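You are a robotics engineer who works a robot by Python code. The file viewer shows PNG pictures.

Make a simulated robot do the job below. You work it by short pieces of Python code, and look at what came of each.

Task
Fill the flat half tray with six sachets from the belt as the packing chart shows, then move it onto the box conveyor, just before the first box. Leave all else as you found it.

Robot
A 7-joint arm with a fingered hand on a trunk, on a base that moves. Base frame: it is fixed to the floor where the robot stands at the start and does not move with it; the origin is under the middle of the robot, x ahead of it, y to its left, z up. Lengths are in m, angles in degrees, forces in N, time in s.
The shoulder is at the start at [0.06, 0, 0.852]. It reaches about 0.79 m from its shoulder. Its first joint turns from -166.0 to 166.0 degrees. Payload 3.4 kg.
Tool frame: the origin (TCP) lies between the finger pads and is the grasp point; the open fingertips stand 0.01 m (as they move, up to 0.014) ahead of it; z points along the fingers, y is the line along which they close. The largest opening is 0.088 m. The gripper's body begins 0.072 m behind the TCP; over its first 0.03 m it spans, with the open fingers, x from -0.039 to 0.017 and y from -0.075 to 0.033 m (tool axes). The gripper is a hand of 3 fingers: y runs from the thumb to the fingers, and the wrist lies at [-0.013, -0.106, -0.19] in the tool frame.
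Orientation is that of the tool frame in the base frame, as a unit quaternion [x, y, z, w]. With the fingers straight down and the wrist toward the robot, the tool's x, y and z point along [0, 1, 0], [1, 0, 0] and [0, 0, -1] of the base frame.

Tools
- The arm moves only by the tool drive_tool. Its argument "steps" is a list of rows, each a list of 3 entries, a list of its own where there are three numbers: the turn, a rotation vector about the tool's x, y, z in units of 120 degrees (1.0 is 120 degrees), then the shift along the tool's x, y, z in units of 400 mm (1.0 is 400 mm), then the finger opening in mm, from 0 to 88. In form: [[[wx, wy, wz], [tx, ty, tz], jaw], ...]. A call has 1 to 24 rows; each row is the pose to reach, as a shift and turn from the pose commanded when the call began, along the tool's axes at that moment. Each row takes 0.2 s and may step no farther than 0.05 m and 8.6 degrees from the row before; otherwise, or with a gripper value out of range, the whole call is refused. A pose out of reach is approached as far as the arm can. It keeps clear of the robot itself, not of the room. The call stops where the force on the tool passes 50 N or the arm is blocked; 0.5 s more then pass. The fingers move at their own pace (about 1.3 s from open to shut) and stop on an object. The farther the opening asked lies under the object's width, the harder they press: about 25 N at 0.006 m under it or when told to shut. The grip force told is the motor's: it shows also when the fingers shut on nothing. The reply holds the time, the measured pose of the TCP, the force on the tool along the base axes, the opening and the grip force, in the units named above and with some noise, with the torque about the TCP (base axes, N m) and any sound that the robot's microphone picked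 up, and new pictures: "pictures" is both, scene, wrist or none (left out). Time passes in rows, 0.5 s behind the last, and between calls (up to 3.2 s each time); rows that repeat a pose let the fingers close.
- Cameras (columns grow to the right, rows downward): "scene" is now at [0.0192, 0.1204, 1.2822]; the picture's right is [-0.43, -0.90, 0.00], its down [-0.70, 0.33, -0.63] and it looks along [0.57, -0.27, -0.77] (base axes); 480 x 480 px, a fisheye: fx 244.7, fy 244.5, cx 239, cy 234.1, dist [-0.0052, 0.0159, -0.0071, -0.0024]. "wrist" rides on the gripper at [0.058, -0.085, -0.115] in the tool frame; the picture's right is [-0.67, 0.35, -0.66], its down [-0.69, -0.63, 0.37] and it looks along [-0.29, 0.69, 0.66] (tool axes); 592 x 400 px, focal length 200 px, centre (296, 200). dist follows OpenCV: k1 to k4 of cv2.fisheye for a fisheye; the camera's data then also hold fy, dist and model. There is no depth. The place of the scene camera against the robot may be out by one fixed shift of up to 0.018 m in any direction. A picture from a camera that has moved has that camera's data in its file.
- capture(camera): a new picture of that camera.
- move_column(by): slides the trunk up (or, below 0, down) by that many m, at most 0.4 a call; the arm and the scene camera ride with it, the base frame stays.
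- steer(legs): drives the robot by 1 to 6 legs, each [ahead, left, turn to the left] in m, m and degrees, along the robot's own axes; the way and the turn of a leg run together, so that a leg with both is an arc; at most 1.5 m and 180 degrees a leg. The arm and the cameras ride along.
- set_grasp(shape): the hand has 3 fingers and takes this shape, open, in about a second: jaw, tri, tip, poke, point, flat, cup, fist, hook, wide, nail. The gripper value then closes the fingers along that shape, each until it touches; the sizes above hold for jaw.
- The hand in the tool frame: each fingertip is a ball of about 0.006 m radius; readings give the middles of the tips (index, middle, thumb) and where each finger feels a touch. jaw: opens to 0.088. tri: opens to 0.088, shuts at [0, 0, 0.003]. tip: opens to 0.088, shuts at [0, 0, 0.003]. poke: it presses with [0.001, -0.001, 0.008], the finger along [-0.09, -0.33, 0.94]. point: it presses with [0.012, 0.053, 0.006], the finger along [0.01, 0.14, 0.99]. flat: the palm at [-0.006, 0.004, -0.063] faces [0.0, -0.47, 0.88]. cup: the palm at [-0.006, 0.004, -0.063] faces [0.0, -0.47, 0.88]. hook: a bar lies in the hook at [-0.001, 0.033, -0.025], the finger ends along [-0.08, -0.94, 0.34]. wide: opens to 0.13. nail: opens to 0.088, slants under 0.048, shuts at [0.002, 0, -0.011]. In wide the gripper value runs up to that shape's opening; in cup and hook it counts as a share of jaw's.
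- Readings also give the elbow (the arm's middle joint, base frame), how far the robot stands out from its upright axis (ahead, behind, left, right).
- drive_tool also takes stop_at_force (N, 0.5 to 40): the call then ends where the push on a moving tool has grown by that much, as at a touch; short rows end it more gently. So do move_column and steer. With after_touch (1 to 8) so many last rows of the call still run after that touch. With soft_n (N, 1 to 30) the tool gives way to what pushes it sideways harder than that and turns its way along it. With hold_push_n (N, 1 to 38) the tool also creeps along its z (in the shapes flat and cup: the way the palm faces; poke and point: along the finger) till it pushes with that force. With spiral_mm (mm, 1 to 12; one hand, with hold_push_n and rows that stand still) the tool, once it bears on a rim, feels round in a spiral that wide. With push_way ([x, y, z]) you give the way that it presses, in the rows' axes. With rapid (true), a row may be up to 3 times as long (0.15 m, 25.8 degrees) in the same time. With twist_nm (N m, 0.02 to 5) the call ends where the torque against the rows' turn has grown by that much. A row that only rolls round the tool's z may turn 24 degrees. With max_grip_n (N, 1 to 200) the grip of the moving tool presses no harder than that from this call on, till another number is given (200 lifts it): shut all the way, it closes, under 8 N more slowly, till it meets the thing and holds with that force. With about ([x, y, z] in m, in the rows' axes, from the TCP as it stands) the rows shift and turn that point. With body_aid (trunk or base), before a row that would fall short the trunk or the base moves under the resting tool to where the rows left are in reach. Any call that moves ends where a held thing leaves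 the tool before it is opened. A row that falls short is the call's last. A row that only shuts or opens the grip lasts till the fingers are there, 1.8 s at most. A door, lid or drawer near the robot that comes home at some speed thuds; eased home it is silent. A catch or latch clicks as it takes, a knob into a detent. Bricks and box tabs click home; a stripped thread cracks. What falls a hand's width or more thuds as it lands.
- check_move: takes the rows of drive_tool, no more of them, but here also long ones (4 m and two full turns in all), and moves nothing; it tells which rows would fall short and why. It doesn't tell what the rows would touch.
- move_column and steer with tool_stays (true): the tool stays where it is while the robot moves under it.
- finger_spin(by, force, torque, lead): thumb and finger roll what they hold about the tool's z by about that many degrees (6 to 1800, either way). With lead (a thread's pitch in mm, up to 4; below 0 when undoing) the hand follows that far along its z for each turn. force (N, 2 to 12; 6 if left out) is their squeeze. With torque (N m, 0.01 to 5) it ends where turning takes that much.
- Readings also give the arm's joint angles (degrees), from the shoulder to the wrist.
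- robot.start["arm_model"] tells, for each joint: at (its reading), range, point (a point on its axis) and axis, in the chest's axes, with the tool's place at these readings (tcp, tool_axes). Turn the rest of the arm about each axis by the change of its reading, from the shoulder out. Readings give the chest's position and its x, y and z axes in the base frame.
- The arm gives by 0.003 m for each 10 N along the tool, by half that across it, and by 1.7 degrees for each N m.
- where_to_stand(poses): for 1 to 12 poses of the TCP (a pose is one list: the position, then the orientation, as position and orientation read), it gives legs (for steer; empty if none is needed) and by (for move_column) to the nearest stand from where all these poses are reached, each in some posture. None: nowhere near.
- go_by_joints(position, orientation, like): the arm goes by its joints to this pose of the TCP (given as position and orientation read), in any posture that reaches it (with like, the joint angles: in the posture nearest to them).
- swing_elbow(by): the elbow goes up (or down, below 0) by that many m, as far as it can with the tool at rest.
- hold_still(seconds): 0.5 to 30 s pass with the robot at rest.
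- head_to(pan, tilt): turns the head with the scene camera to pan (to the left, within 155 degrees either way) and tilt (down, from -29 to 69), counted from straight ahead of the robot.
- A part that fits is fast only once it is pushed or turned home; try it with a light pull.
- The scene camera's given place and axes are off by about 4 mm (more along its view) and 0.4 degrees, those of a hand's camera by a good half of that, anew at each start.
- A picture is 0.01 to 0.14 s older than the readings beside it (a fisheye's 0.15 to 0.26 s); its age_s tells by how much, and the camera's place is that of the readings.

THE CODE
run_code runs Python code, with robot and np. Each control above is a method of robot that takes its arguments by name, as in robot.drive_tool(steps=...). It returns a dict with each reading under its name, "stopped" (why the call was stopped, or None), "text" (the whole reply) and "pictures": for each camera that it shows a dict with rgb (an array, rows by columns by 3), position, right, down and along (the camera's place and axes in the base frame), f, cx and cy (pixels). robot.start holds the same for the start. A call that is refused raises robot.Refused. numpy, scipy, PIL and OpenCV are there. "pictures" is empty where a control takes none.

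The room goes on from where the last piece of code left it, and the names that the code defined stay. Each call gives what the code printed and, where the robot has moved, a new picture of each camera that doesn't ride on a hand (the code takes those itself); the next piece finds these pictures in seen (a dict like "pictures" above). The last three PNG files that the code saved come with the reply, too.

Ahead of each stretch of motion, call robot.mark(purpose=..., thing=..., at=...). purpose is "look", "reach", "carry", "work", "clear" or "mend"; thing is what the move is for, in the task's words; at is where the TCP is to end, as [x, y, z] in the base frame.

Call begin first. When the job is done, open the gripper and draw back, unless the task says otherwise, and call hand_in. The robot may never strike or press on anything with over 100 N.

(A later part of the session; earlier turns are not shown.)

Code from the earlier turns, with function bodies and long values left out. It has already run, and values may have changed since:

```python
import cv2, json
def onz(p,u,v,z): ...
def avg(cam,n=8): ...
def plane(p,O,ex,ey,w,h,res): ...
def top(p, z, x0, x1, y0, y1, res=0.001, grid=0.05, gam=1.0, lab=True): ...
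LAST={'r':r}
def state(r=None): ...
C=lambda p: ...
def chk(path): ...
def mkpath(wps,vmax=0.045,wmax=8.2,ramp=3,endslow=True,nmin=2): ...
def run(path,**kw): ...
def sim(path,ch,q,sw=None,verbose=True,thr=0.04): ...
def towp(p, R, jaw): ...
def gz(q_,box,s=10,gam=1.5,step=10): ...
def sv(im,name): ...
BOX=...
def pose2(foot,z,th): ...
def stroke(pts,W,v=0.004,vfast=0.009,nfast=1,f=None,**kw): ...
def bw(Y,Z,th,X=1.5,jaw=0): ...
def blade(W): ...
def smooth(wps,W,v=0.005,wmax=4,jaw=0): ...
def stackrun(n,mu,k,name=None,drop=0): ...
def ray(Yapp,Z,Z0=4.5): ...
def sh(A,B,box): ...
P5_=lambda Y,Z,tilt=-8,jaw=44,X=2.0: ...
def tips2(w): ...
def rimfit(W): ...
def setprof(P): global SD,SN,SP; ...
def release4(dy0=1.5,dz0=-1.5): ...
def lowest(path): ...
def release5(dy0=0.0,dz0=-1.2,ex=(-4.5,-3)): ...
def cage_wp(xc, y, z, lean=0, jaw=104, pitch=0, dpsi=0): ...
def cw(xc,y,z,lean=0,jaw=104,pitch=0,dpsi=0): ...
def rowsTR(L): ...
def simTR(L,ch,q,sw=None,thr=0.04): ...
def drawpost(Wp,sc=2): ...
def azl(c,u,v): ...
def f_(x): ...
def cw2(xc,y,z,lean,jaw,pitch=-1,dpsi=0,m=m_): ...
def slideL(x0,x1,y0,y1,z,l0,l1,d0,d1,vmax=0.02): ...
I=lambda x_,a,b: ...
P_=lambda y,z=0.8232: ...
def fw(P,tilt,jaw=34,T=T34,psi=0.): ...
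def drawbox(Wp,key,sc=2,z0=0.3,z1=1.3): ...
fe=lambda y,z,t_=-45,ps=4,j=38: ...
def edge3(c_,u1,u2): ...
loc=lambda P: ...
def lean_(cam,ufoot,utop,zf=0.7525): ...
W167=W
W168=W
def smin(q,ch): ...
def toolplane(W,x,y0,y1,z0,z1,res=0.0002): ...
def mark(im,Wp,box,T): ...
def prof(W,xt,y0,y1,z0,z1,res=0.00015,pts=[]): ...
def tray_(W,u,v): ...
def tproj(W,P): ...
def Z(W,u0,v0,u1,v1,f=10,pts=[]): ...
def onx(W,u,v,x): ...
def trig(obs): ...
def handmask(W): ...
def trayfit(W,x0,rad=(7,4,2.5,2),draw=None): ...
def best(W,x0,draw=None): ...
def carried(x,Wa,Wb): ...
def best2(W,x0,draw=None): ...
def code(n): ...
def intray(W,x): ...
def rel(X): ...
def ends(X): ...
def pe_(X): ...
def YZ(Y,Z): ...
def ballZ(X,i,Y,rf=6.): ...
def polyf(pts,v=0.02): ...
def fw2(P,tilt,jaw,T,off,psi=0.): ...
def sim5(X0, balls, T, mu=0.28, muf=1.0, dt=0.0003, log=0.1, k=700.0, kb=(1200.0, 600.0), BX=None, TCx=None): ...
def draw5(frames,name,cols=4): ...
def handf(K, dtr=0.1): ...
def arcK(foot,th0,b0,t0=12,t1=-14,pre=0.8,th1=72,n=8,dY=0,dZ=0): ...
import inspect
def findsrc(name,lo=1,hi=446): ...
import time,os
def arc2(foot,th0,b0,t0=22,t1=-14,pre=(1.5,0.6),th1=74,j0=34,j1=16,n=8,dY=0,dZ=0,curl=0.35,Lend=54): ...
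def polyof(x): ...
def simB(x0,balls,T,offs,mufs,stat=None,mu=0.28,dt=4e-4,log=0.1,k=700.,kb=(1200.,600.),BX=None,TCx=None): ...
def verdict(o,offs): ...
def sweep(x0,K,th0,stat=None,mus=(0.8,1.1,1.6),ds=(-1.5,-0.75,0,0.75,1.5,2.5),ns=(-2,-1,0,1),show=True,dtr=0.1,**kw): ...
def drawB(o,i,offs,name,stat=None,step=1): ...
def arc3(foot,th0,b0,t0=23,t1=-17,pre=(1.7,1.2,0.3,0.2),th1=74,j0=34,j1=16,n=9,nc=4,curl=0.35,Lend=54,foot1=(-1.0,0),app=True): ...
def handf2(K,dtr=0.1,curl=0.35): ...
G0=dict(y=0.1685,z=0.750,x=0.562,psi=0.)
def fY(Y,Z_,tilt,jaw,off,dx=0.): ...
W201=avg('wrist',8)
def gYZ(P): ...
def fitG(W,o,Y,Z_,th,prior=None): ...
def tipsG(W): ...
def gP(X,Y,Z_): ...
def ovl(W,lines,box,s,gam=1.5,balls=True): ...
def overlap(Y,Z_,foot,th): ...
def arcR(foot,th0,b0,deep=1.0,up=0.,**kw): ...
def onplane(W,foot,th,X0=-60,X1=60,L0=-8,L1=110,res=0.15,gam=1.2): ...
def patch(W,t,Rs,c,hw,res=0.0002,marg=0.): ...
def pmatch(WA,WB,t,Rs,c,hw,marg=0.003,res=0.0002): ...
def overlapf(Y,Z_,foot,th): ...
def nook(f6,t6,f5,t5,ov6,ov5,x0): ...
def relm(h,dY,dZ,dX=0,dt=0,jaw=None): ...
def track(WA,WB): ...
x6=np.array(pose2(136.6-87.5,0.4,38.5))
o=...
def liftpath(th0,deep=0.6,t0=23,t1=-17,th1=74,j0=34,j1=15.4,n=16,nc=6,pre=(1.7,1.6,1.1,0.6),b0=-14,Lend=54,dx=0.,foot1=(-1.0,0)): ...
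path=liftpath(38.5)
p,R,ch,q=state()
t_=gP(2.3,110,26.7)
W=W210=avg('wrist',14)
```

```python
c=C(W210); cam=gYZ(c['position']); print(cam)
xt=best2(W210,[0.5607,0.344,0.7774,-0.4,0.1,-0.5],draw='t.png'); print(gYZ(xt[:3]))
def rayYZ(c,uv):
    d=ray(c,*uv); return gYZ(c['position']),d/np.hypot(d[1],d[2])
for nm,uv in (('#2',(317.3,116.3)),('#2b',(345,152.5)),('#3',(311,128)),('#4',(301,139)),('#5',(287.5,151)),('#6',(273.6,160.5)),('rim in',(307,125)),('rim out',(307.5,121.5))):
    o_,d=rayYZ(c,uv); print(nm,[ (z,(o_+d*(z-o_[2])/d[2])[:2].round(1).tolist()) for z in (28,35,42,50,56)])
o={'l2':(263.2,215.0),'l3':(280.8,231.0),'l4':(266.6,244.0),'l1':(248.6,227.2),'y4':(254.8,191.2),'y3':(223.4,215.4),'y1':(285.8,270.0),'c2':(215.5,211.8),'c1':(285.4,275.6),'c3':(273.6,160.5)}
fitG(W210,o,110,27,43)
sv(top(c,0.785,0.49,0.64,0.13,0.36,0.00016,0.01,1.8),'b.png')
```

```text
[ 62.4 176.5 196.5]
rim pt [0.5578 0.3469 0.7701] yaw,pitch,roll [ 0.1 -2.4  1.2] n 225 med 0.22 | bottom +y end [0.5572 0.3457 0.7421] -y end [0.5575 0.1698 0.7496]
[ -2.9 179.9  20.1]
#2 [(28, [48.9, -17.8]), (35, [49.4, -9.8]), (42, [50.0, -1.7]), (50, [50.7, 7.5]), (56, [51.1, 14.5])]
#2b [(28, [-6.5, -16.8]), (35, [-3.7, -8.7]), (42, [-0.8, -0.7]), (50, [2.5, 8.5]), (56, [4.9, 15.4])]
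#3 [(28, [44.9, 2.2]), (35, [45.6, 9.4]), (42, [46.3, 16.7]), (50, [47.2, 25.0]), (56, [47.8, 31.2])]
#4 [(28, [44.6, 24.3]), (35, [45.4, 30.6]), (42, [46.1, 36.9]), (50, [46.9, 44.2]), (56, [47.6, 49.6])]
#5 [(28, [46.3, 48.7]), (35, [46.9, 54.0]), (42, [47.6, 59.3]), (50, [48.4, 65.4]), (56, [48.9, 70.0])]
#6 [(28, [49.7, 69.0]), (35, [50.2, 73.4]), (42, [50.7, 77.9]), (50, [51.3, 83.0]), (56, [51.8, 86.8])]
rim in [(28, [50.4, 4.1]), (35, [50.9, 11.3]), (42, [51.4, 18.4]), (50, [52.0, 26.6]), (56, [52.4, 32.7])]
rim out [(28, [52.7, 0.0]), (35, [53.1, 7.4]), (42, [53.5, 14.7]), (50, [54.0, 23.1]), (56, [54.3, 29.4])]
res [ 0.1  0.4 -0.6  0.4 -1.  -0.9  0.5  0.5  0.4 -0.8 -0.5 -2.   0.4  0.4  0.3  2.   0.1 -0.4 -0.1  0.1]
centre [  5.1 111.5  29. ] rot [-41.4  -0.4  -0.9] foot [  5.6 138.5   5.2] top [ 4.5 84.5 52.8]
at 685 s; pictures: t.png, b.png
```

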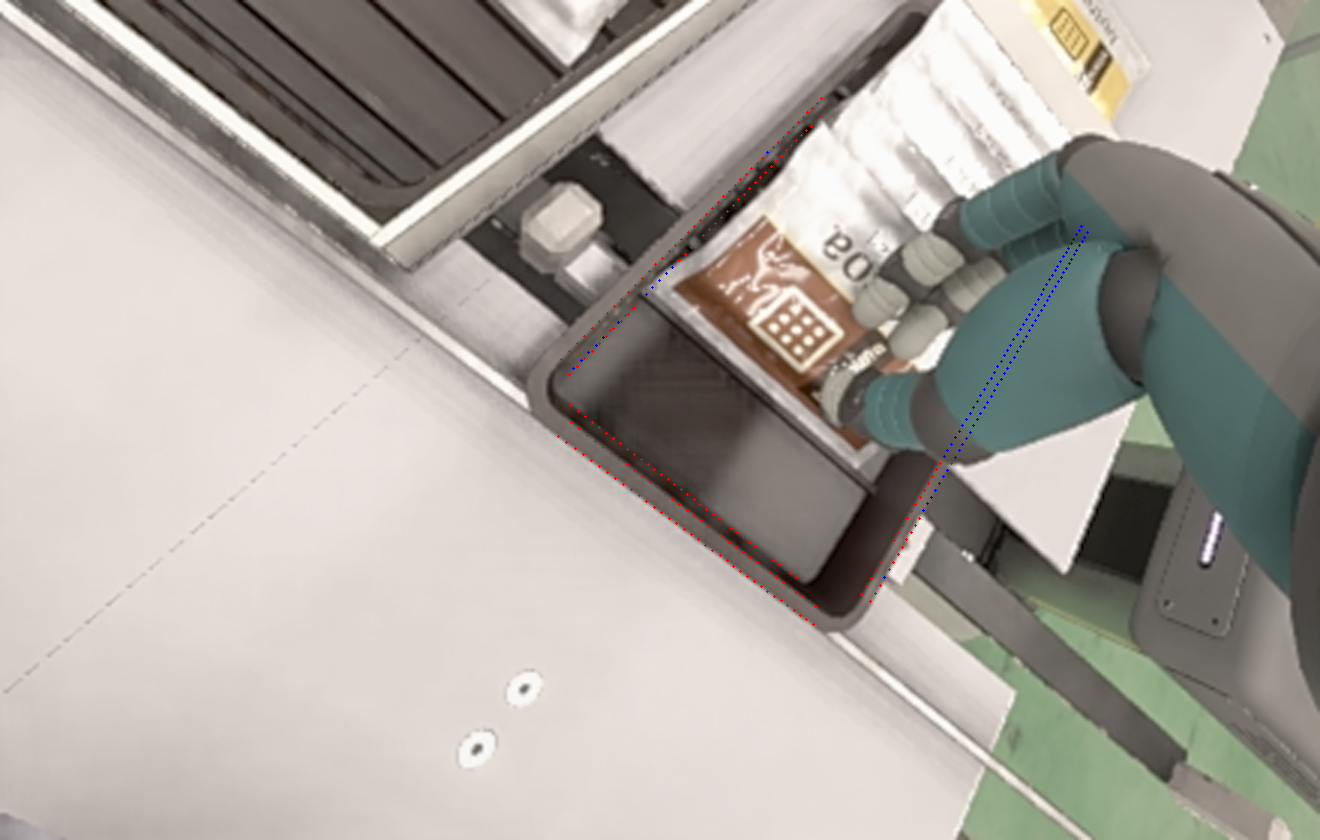

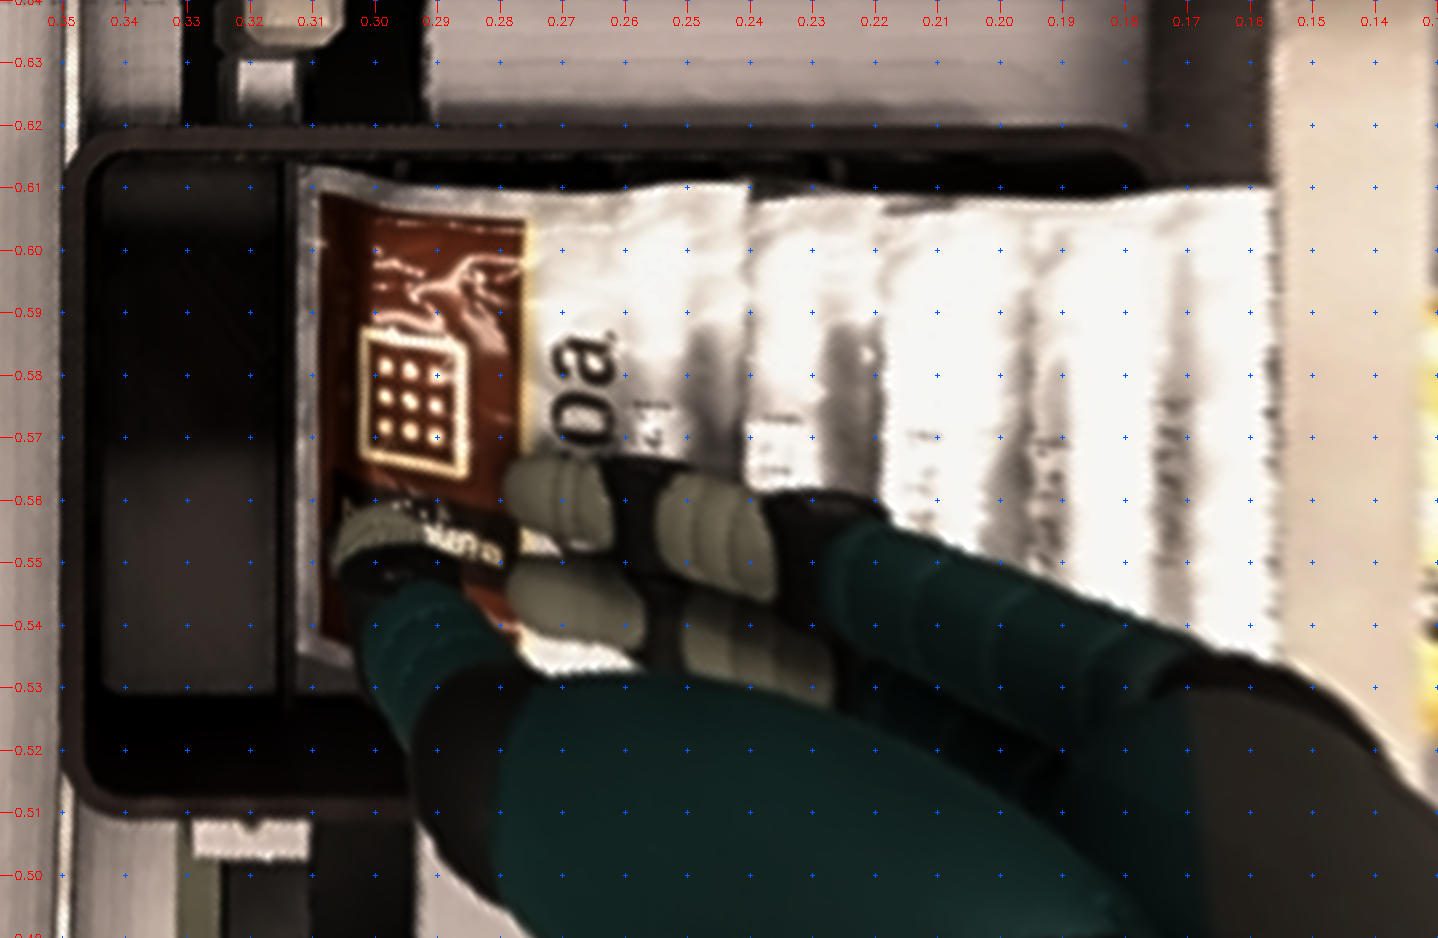

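```python
p,R,ch,q=state(); h=np.array(towp(p,R,14),float)
wps=[h,h+[0,-0.004,0.020,0,0,4,0],[0.560,0.24,0.846,-90,-17,26,0],[0.556,0.135,0.840,-90,-15,34,0]]
path=mkpath(wps,vmax=0.028,wmax=6,ramp=2); sim(path,ch,q,thr=0.02); t_=chk(path)['text']; assert 'every row' in t_
robot.mark(purpose='look',thing='sachets in the half tray',at=[0.556,0.135,0.840])
r=run(path); W=W211=avg('wrist',14); print(gYZ(C(W)['position']))
sv(gz(W,(40,180,300,400),5,0.8),'a.png'); sv(top(C(W),0.779,0.49,0.64,0.13,0.33,0.00016,0.01,0.8),'b.png')
```

```text
rows 8 bad 0 qend [-54.  21. -45. 101.  -8.  68. 103.] qmin [-59.  21. -45.  82.  -8.  68. 103.] qmax [-54.  38. -36. 101.   3.  78. 116.] maxstep [1. 3. 1. 4. 2. 2. 2.] elbow [0.25 0.16 1.16]
  near: {'stack': (-0.001, 'tip')}
check: every row is in reach
fingertips at the last pose, as now bent (base frame): [[0.561, 0.122, 0.835], [0.547, 0.123, 0.836], [0.556, 0.149, 0.843]]
t 687.6 pos [0.5549, 0.1348, 0.8411] q [0.992, 0.0, -0.001, -0.128] F [0.5, 0.8, 0.8] w 0.0308 gf 0.0 stopped None
   joints [-53.2, 21.0, -44.1, 100.9, -7.9, 68.0, 103.7] elbow [0.2491, 0.1582, 1.1563] chest [0.1014, 0.0806, 0.921] base [0.1033, 0.0778, -0.4]
   >> joints allow a turn about the tool's z of: [100.0, -70.0]
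[ 56.1  22.3 229. ]
at 688 s; pictures: scene, a.png, b.png
```

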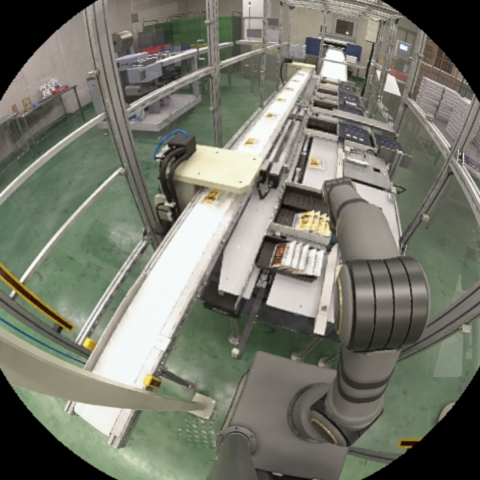

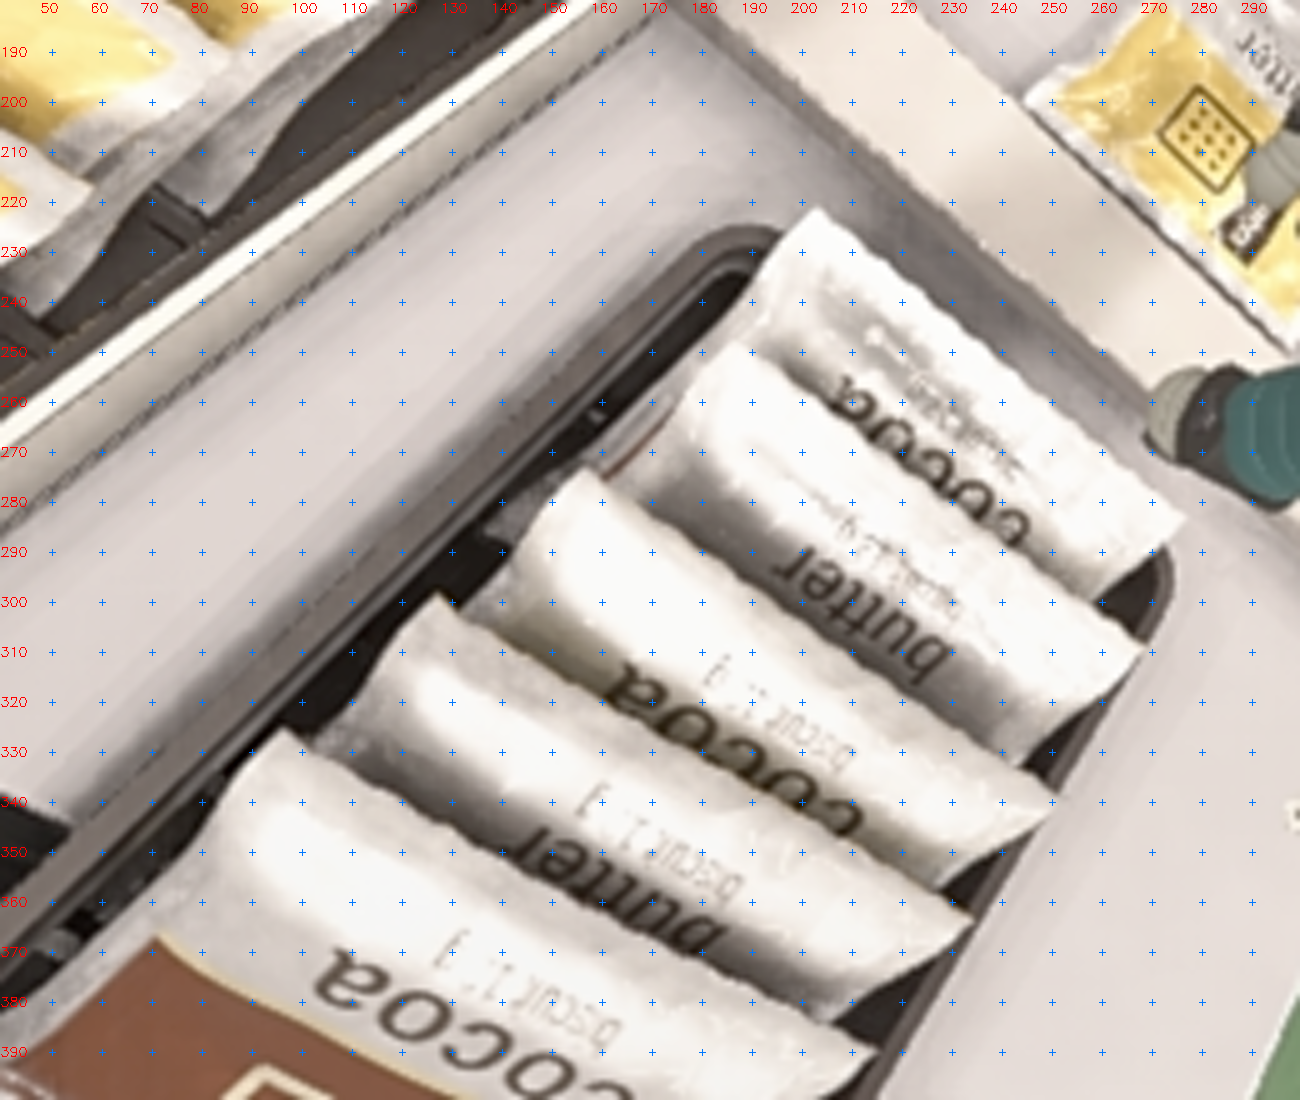

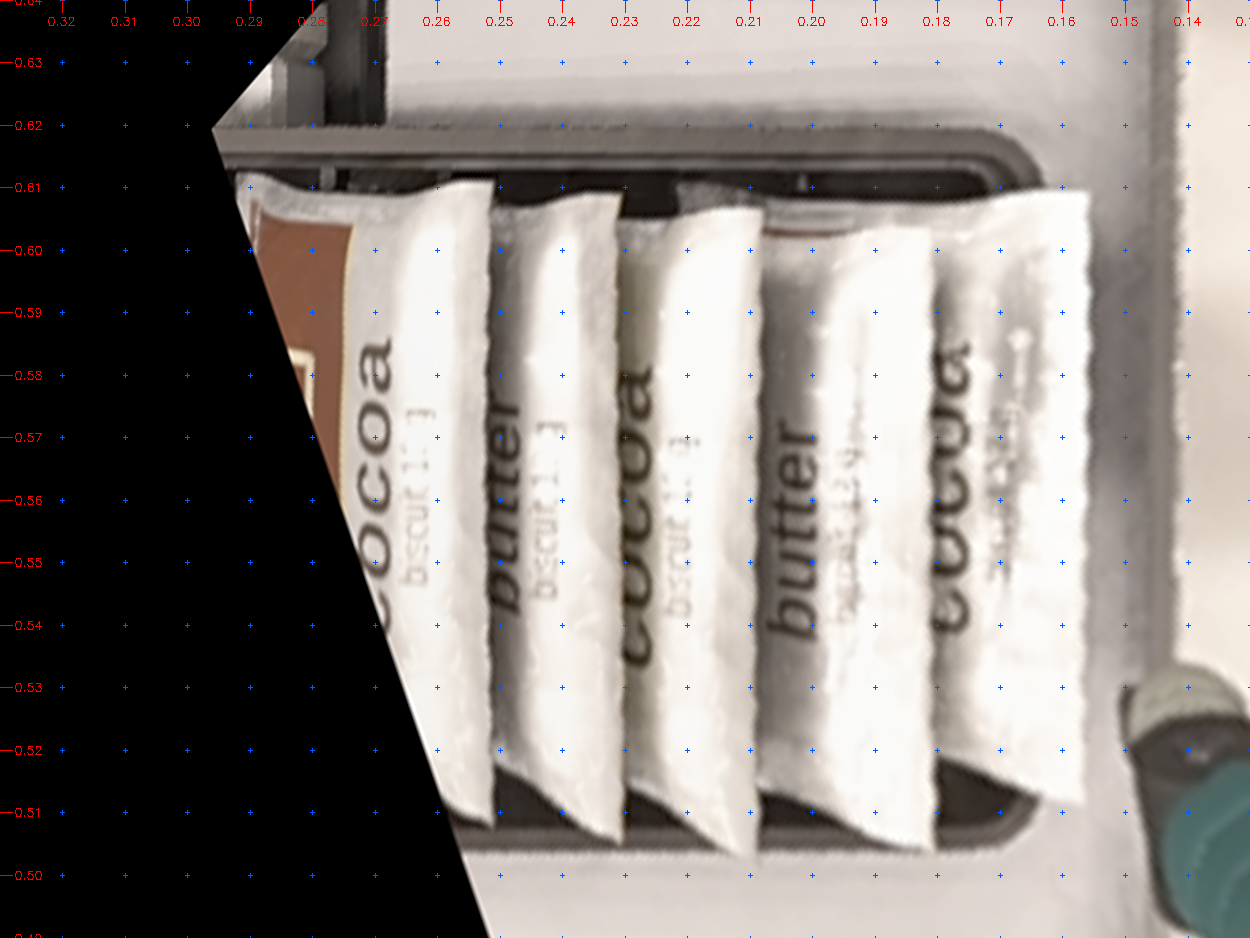

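```python
c=C(W211); E={}
for nm,a,b in (('#2',(202.8,220.8),(276.6,283.0)),('#3',(186.0,247.6),(269.0,308.6)),('#4',(156.5,272.6),(251.4,338.6)),('#5',(127.2,298.0),(234.2,363.0)),('#6',(96.2,324.6),(215.0,390.0))):
    e=gYZ(edge3(c,a,b)); E[nm]=e; th=np.arcsin((e[2]-2.6)/72); print(nm,e,'lean',round(np.degrees(th),1),'foot Y if on the floor',round(e[1]+72*np.cos(th),1))
# cross-check with the rays of the previous view
c0=C(W210)
def x2(c1,u1,c2,u2):
    o1,d1=rayYZ(c1,u1); o2,d2=rayYZ(c2,u2); s=np.linalg.solve(np.c_[d1[1:],-d2[1:]],(o2-o1)[1:]); return (o1+d1*s[0]).round(1),round(float((o2+d2*s[1])[0]),1)
for nm,u1,u2 in (('#2',(202.8,220.8),(317.3,116.3)),('#4',(156.5,272.6),(301,139)),('#5',(127.2,298.0),(287.5,151)),('#6',(96.2,324.6),(273.6,160.5))): print(nm,x2(c,u1,c0,u2))
for nm,uv,zs in (('#2 foot corner',(136.0,285.5),(2.5,6.5)),('rib1',(158.5,262.5),(6.5,)),('rim outer end',(273.5,299),(28,)),('rim outer end far',(194,226),(28,))): print(nm,[gYZ(onz(c,*uv,G0['z']+z*1e-3)).tolist() for z in zs])
sv(top(c,0.7555,0.585,0.63,0.16,0.32,0.0001,0.01,0.5),'b.png')
sv(gz(W211,(100,225,200,325),11,0.5),'a.png')
S211=avg('scene',20); sv(cv2.resize(S211['rgb'][230:290,255:340],None,fx=14,fy=14,interpolation=cv2.INTER_CUBIC),'s.png')
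```

```text
#2 [ 2.  -9.4 36.8] lean 28.4 foot Y if on the floor 54.0
#3 [-3.3 14.3 40.8] lean 32.0 foot Y if on the floor 75.3
#4 [-0.  39.6 47.2] lean 38.3 foot Y if on the floor 96.1
#5 [ 2.  59.7 47.2] lean 38.3 foot Y if on the floor 116.2
#6 [ 4.  78.5 47.2] lean 38.3 foot Y if on the floor 135.0
#2 (array([ 48.9, -10.2,  34.6]), 49.4)
#4 (array([46.7, 39.4, 44.7]), 46.4)
#5 (array([48.8, 60.5, 43.5]), 47.8)
#6 (array([50.9, 79.2, 44.1]), 50.9)
#2 foot corner [[49.3, 58.9, 2.5], [49.4, 58.2, 6.5]]
rib1 [[49.7, 36.0, 6.5]]
rim outer end [[-56.2, 3.6, 28.0]]
rim outer end far [[50.9, -3.1, 28.0]]
at 688 s; pictures: b.png, a.png, s.png
```

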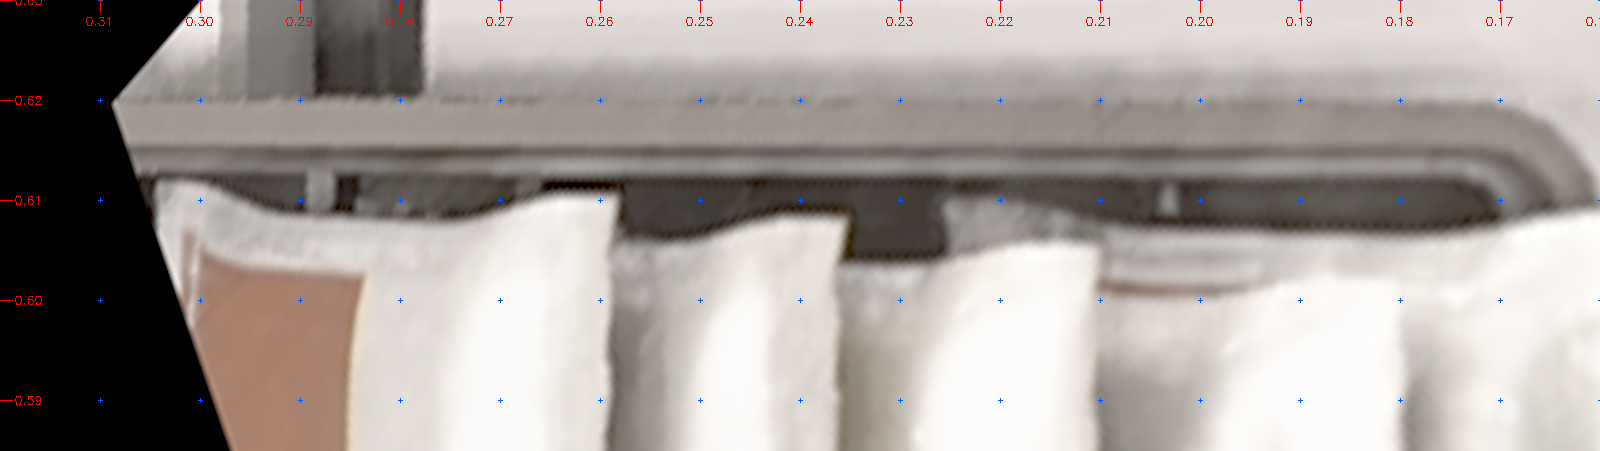

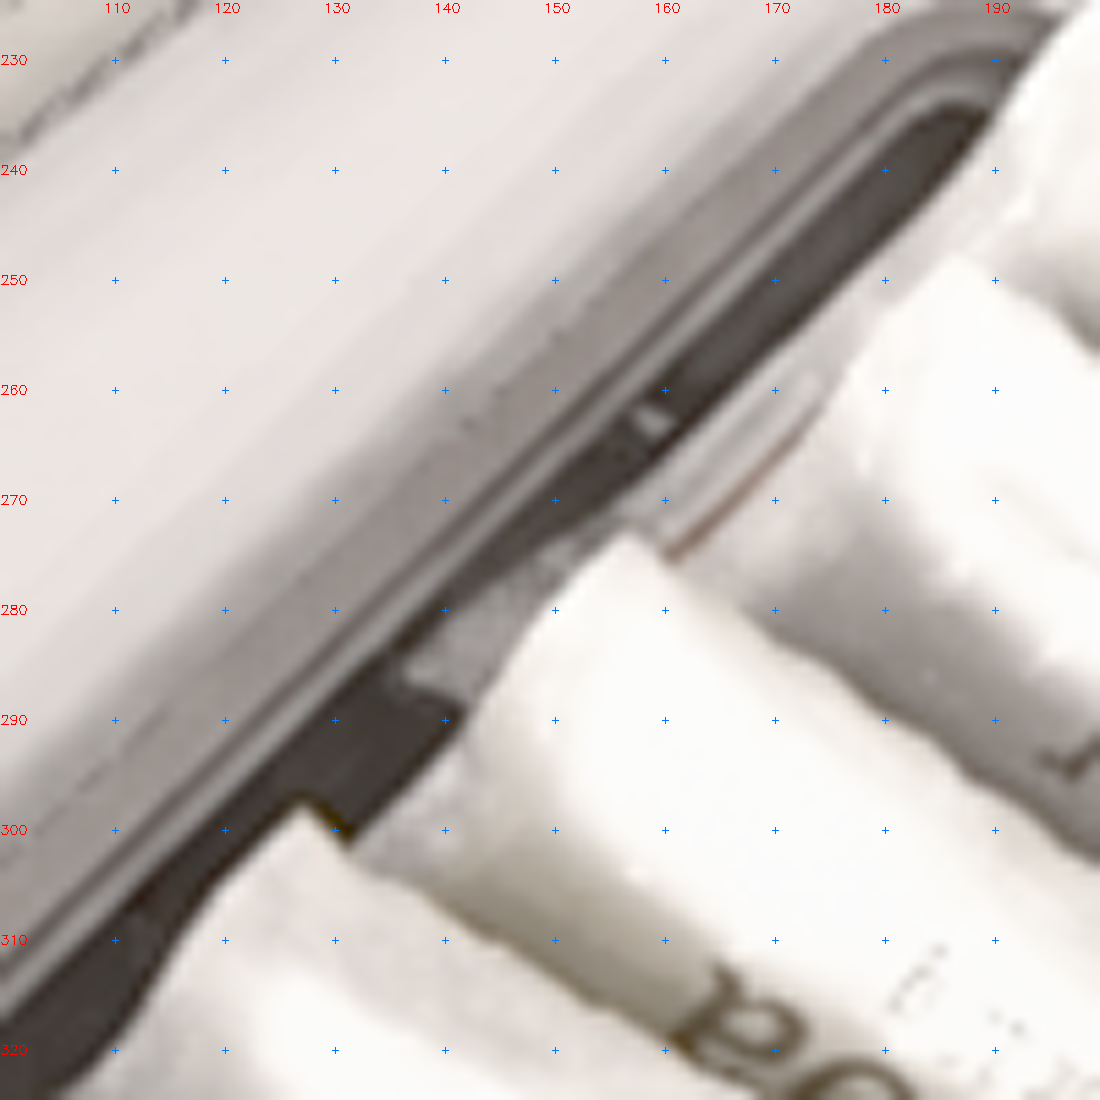

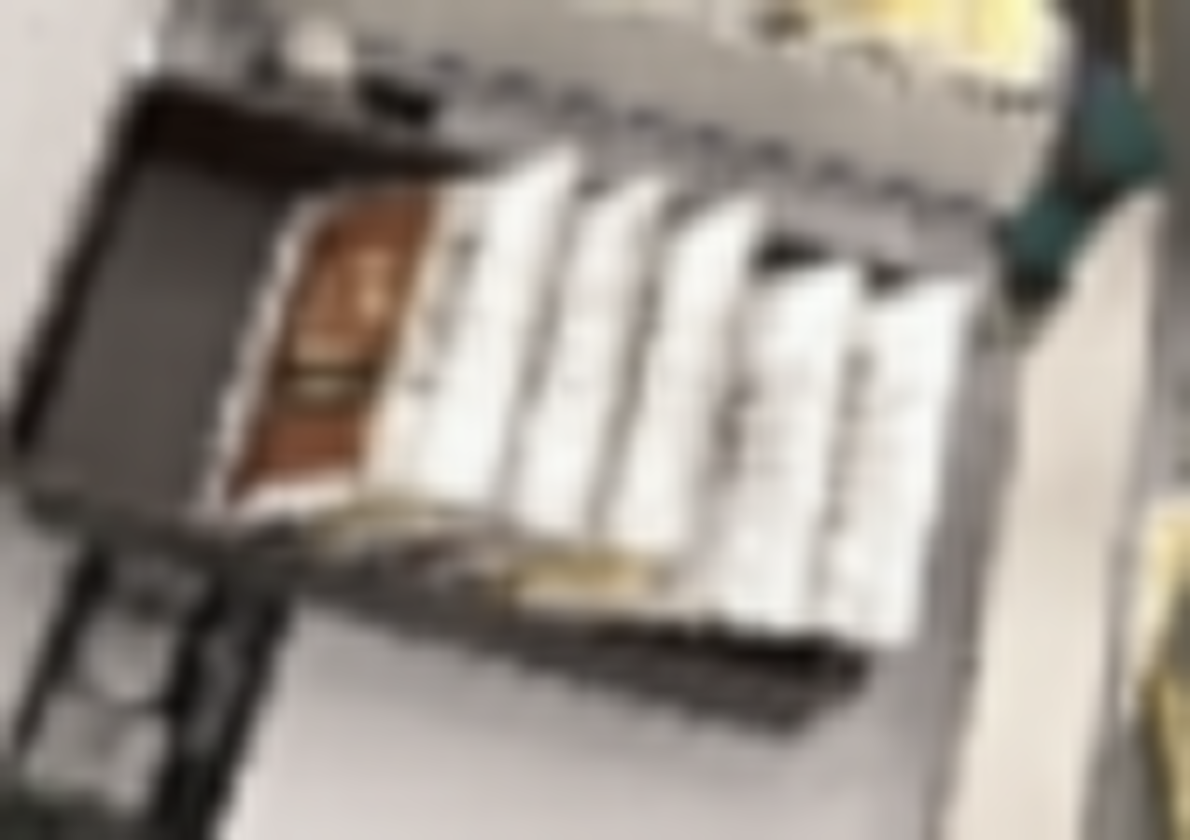

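```python
W211=avg('wrist',40); c=C(W211)
def strip(W,z,x0,x1,y0,y1,lo,hi,res=0.0001):
    im=plane(C(W),[x1,y1,z],[0,-1,0],[-1,0,0],y1-y0,x1-x0,res).astype(float); im=np.ascontiguousarray(np.clip((im-lo)/(hi-lo),0,1)**0.8*255).astype(np.uint8)
    for y in np.arange(np.ceil(y0*100),y1*100): u=int((y1-y/100)/res); cv2.putText(im,'%.2f'%(y/100),(u-15,10),0,0.4,(255,0,0),1); cv2.line(im,(u,12),(u,22),(255,0,0),1)
    return im
ims=[strip(W211,0.7565,0.595,0.622,0.16,0.32,5,60),strip(W210,0.7565,0.595,0.622,0.16,0.32,5,70),strip(W201,0.7565,0.595,0.622,0.16,0.32,5,60)]
for w_ in (W168,W167):
    print(C(w_)['position']); ims.append(strip(w_,0.7565,0.586,0.613,-0.0715,0.0885,5,90))
n=min(i.shape[1] for i in ims); sv(np.vstack([i[:,:n] for i in ims]),'a.png')
```

```text
[ 0.611  -0.0986  1.0225]
[ 0.6127 -0.0834  0.943 ]
at 688 s; pictures: a.png
```

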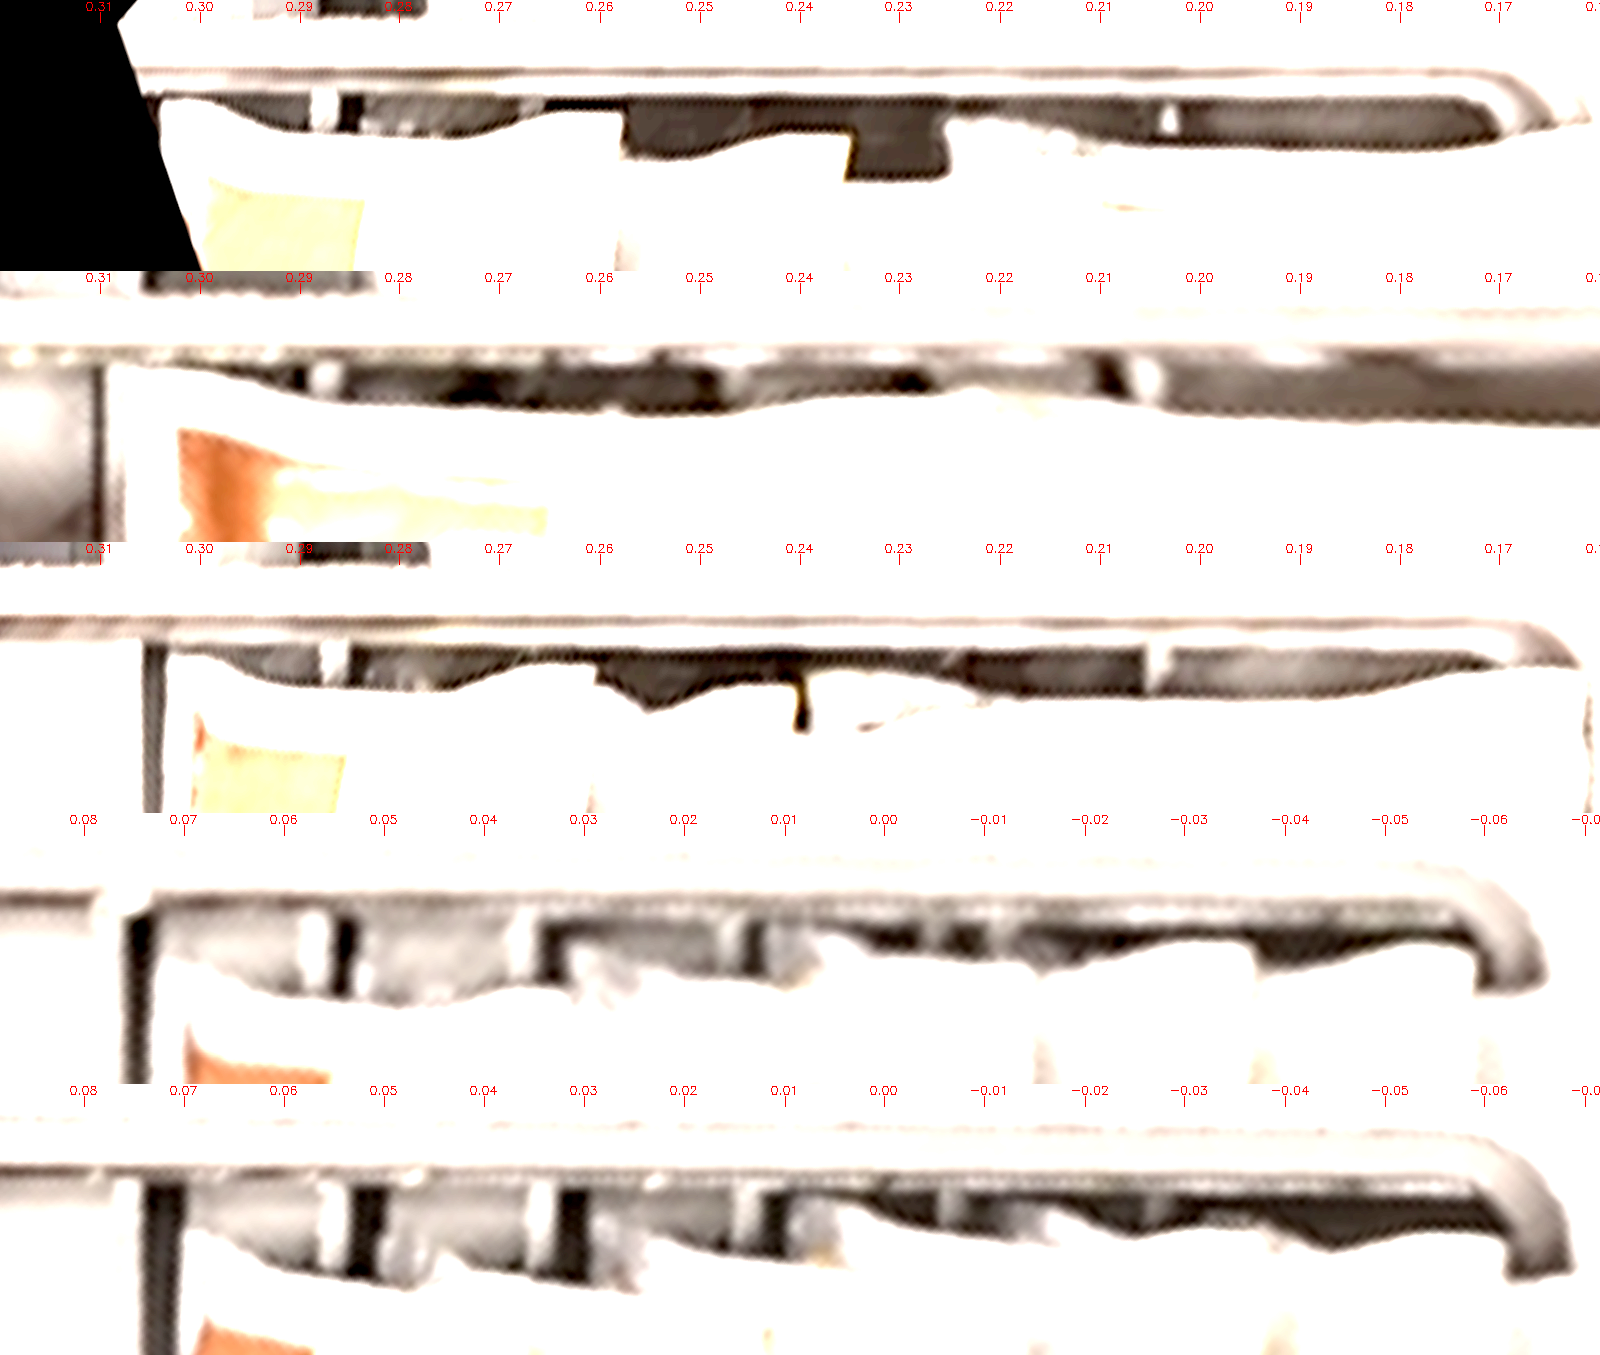

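```python
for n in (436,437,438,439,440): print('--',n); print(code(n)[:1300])
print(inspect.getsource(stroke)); print(findsrc('stroke',1,445))
```

```text
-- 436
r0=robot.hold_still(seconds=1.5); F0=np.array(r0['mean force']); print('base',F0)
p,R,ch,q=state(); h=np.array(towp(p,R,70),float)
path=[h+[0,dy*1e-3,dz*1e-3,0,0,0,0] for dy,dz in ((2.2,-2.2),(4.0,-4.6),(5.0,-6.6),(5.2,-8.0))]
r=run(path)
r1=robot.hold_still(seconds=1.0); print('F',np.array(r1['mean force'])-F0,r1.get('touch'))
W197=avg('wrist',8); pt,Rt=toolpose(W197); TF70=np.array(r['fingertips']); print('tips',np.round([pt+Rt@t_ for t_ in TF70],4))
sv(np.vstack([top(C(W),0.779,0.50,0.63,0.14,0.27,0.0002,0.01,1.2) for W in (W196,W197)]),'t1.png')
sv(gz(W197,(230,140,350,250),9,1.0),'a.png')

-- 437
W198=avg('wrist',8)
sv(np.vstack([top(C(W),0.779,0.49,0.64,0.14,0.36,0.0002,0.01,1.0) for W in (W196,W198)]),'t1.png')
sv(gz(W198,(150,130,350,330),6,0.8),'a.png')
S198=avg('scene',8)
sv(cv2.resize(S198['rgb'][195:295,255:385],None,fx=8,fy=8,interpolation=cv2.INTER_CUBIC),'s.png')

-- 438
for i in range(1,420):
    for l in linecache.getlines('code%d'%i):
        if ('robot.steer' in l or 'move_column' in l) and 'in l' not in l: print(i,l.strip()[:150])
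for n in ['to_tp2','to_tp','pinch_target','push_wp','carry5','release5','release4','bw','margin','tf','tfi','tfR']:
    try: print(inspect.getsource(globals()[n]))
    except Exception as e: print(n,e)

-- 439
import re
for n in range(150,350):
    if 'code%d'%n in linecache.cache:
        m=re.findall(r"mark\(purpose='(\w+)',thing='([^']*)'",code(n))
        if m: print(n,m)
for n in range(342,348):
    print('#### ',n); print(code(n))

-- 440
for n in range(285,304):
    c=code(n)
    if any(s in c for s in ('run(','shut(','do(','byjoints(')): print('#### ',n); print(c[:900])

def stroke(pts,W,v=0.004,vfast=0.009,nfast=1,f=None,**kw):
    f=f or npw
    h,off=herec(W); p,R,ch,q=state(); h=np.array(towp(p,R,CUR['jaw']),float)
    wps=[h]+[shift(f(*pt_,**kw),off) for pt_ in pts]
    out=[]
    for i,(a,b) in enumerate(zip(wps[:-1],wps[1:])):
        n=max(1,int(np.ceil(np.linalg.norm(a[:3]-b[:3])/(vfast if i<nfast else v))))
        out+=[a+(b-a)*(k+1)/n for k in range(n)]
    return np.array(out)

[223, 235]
at 688 s; pictures: none, as the robot has not moved
```

```python
RB=36.0+21.1*np.arange(6)
BOX6=np.array([[*(np.array([r_-1.3,r_+1.3])-87.5),-20,4.5] for r_ in RB]+[[-92,-87.5,-20,12],[90.5,120,-20,26],[-300,300,-50,0]])*1e-3
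TC6=np.array([[r_+s_-87.5,4.5] for r_ in RB for s_ in (-1.3,1.3)]+[[-87.5,26],[-91.7,26]])*1e-3
BOX_old=BOX.copy(); BOX=np.vstack([BOX6[:6],np.array([[-92,-87.5,-20,26],[90.5,120,-20,26]])*1e-3,BOX6[-1:]])
P2_=lambda Y,Z_,th:pose2(Y-87.5,Z_-2,th)
Xp=np.array([P2_(57.8,7.3,22.5),P2_(78.9,7.3,26.3),P2_(97.3,2.6,35.8),P2_(118.4,2.6,35.3),P2_(139.5,2.6,35)])
t0_=time.time(); o=sim5(Xp,lambda t:[(0,0.2,0)],0.6,BX=BOX6,TCx=TC6,dt=4e-4); Xp1=o[-1][1]; print(pe_(o[1][1])); print(pe_(Xp1),round(time.time()-t0_))
draw5([o[0],o[-1]],'a.png',2)
```

```text
[((57.7, 7.0), (-8.3, 35.9)), ((78.8, 7.0), (14.7, 39.8)), ((97.6, 2.6), (39.9, 45.6)), ((118.8, 2.5), (59.7, 43.6)), ((139.9, 2.5), (79.9, 42.3))]
[((57.7, 7.0), (-8.3, 35.9)), ((78.8, 7.0), (14.7, 39.8)), ((97.6, 2.6), (39.9, 45.6)), ((118.8, 2.5), (59.7, 43.6)), ((139.9, 2.5), (79.9, 42.3))] 3
at 688 s; pictures: a.png
```

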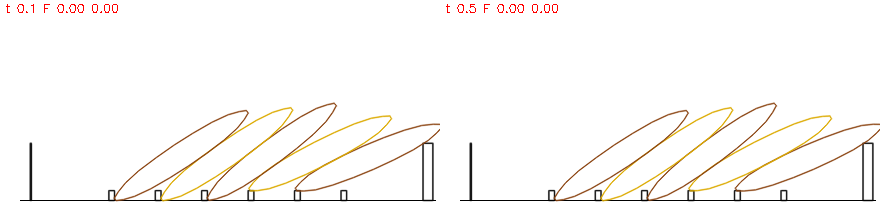

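```python
def trial(X0,pts,muf,v=0.04,rest=0.2,draw=None,mu=0.28,step=1,verbose=True):
    f,T=polyf(pts,v); o=sim5(X0,lambda t:[(*f(t),0)],T+rest,mu=mu,muf=muf,BX=BOX6,TCx=TC6,dt=4e-4,log=0.05)
    e=pe_(o[-1][1])
    if verbose: print(' muf',muf,'Fmax',round(max(np.linalg.norm(a[3]) for a in o),2),'feet',[a[0] for a in e],'tops',[a[1] for a in e[:3]])
    if draw: draw5(o[::step],draw)
    return o
t0_=time.time()
for i,Y in ((2,46),(3,68)):
    Z0=ballZ(Xp1,i,Y); print('press on',i+2,Y,round(Z0,1))
    for d in (4,8):
        o=trial(Xp1,[(Y,Z0+0.3),(Y-0.5*d,Z0-0.87*d),(Y,Z0+1)],0.8,draw='a.png' if (i,d)==(2,8) else None)
Y=26; Z0=ballZ(Xp1,1,Y); print('stroke on 3',Z0)
for muf in (0.35,0.6,1.0):
    o=trial(Xp1,[(Y,Z0+0.3),(Y-1,Z0-2.5),(Y-8,Z0-2.5+1.0),(Y-8,Z0+8)],muf,draw='b.png' if muf==0.6 else None)
print(round(time.time()-t0_))
```

```text
press on 4 46 51.0
 muf 0.8 Fmax 0.73 feet [(57.6, 7.0), (78.7, 7.0), (97.6, 2.7), (118.7, 2.5), (139.9, 2.5)] tops [(-8.3, 36.0), (14.6, 39.8), (39.7, 45.5)]
 muf 0.8 Fmax 1.92 feet [(57.4, 7.0), (78.4, 7.0), (98.2, 5.5), (118.7, 2.5), (139.9, 2.5)] tops [(-8.5, 36.1), (14.3, 39.8), (37.0, 43.5)]
press on 5 68 48.5
 muf 0.8 Fmax 1.12 feet [(57.5, 7.0), (78.6, 7.0), (97.6, 2.7), (118.8, 2.5), (139.9, 2.5)] tops [(-8.4, 36.0), (14.6, 39.8), (39.7, 45.5)]
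 muf 0.8 Fmax 1.76 feet [(53.2, 2.8), (75.6, 2.5), (97.5, 2.5), (118.9, 2.5), (139.9, 2.5)] tops [(-9.4, 38.3), (13.2, 38.3), (35.1, 38.5)]
stroke on 3 44.90000000000171
 muf 0.35 Fmax 0.74 feet [(57.5, 7.0), (78.6, 7.0), (97.7, 2.5), (118.7, 2.5), (139.9, 2.5)] tops [(-8.4, 36.1), (14.5, 39.7), (39.9, 45.4)]
 muf 0.6 Fmax 0.74 feet [(57.2, 7.0), (78.4, 7.0), (97.7, 2.5), (118.7, 2.5), (139.9, 2.5)] tops [(-8.7, 36.2), (14.3, 39.8), (39.7, 45.2)]
 muf 1.0 Fmax 0.74 feet [(54.0, 2.6), (75.2, 2.5), (97.7, 2.5), (118.8, 2.5), (139.9, 2.5)] tops [(-8.8, 37.7), (13.0, 38.6), (35.2, 38.3)]
18
at 688 s; pictures: a.png, b.png
```

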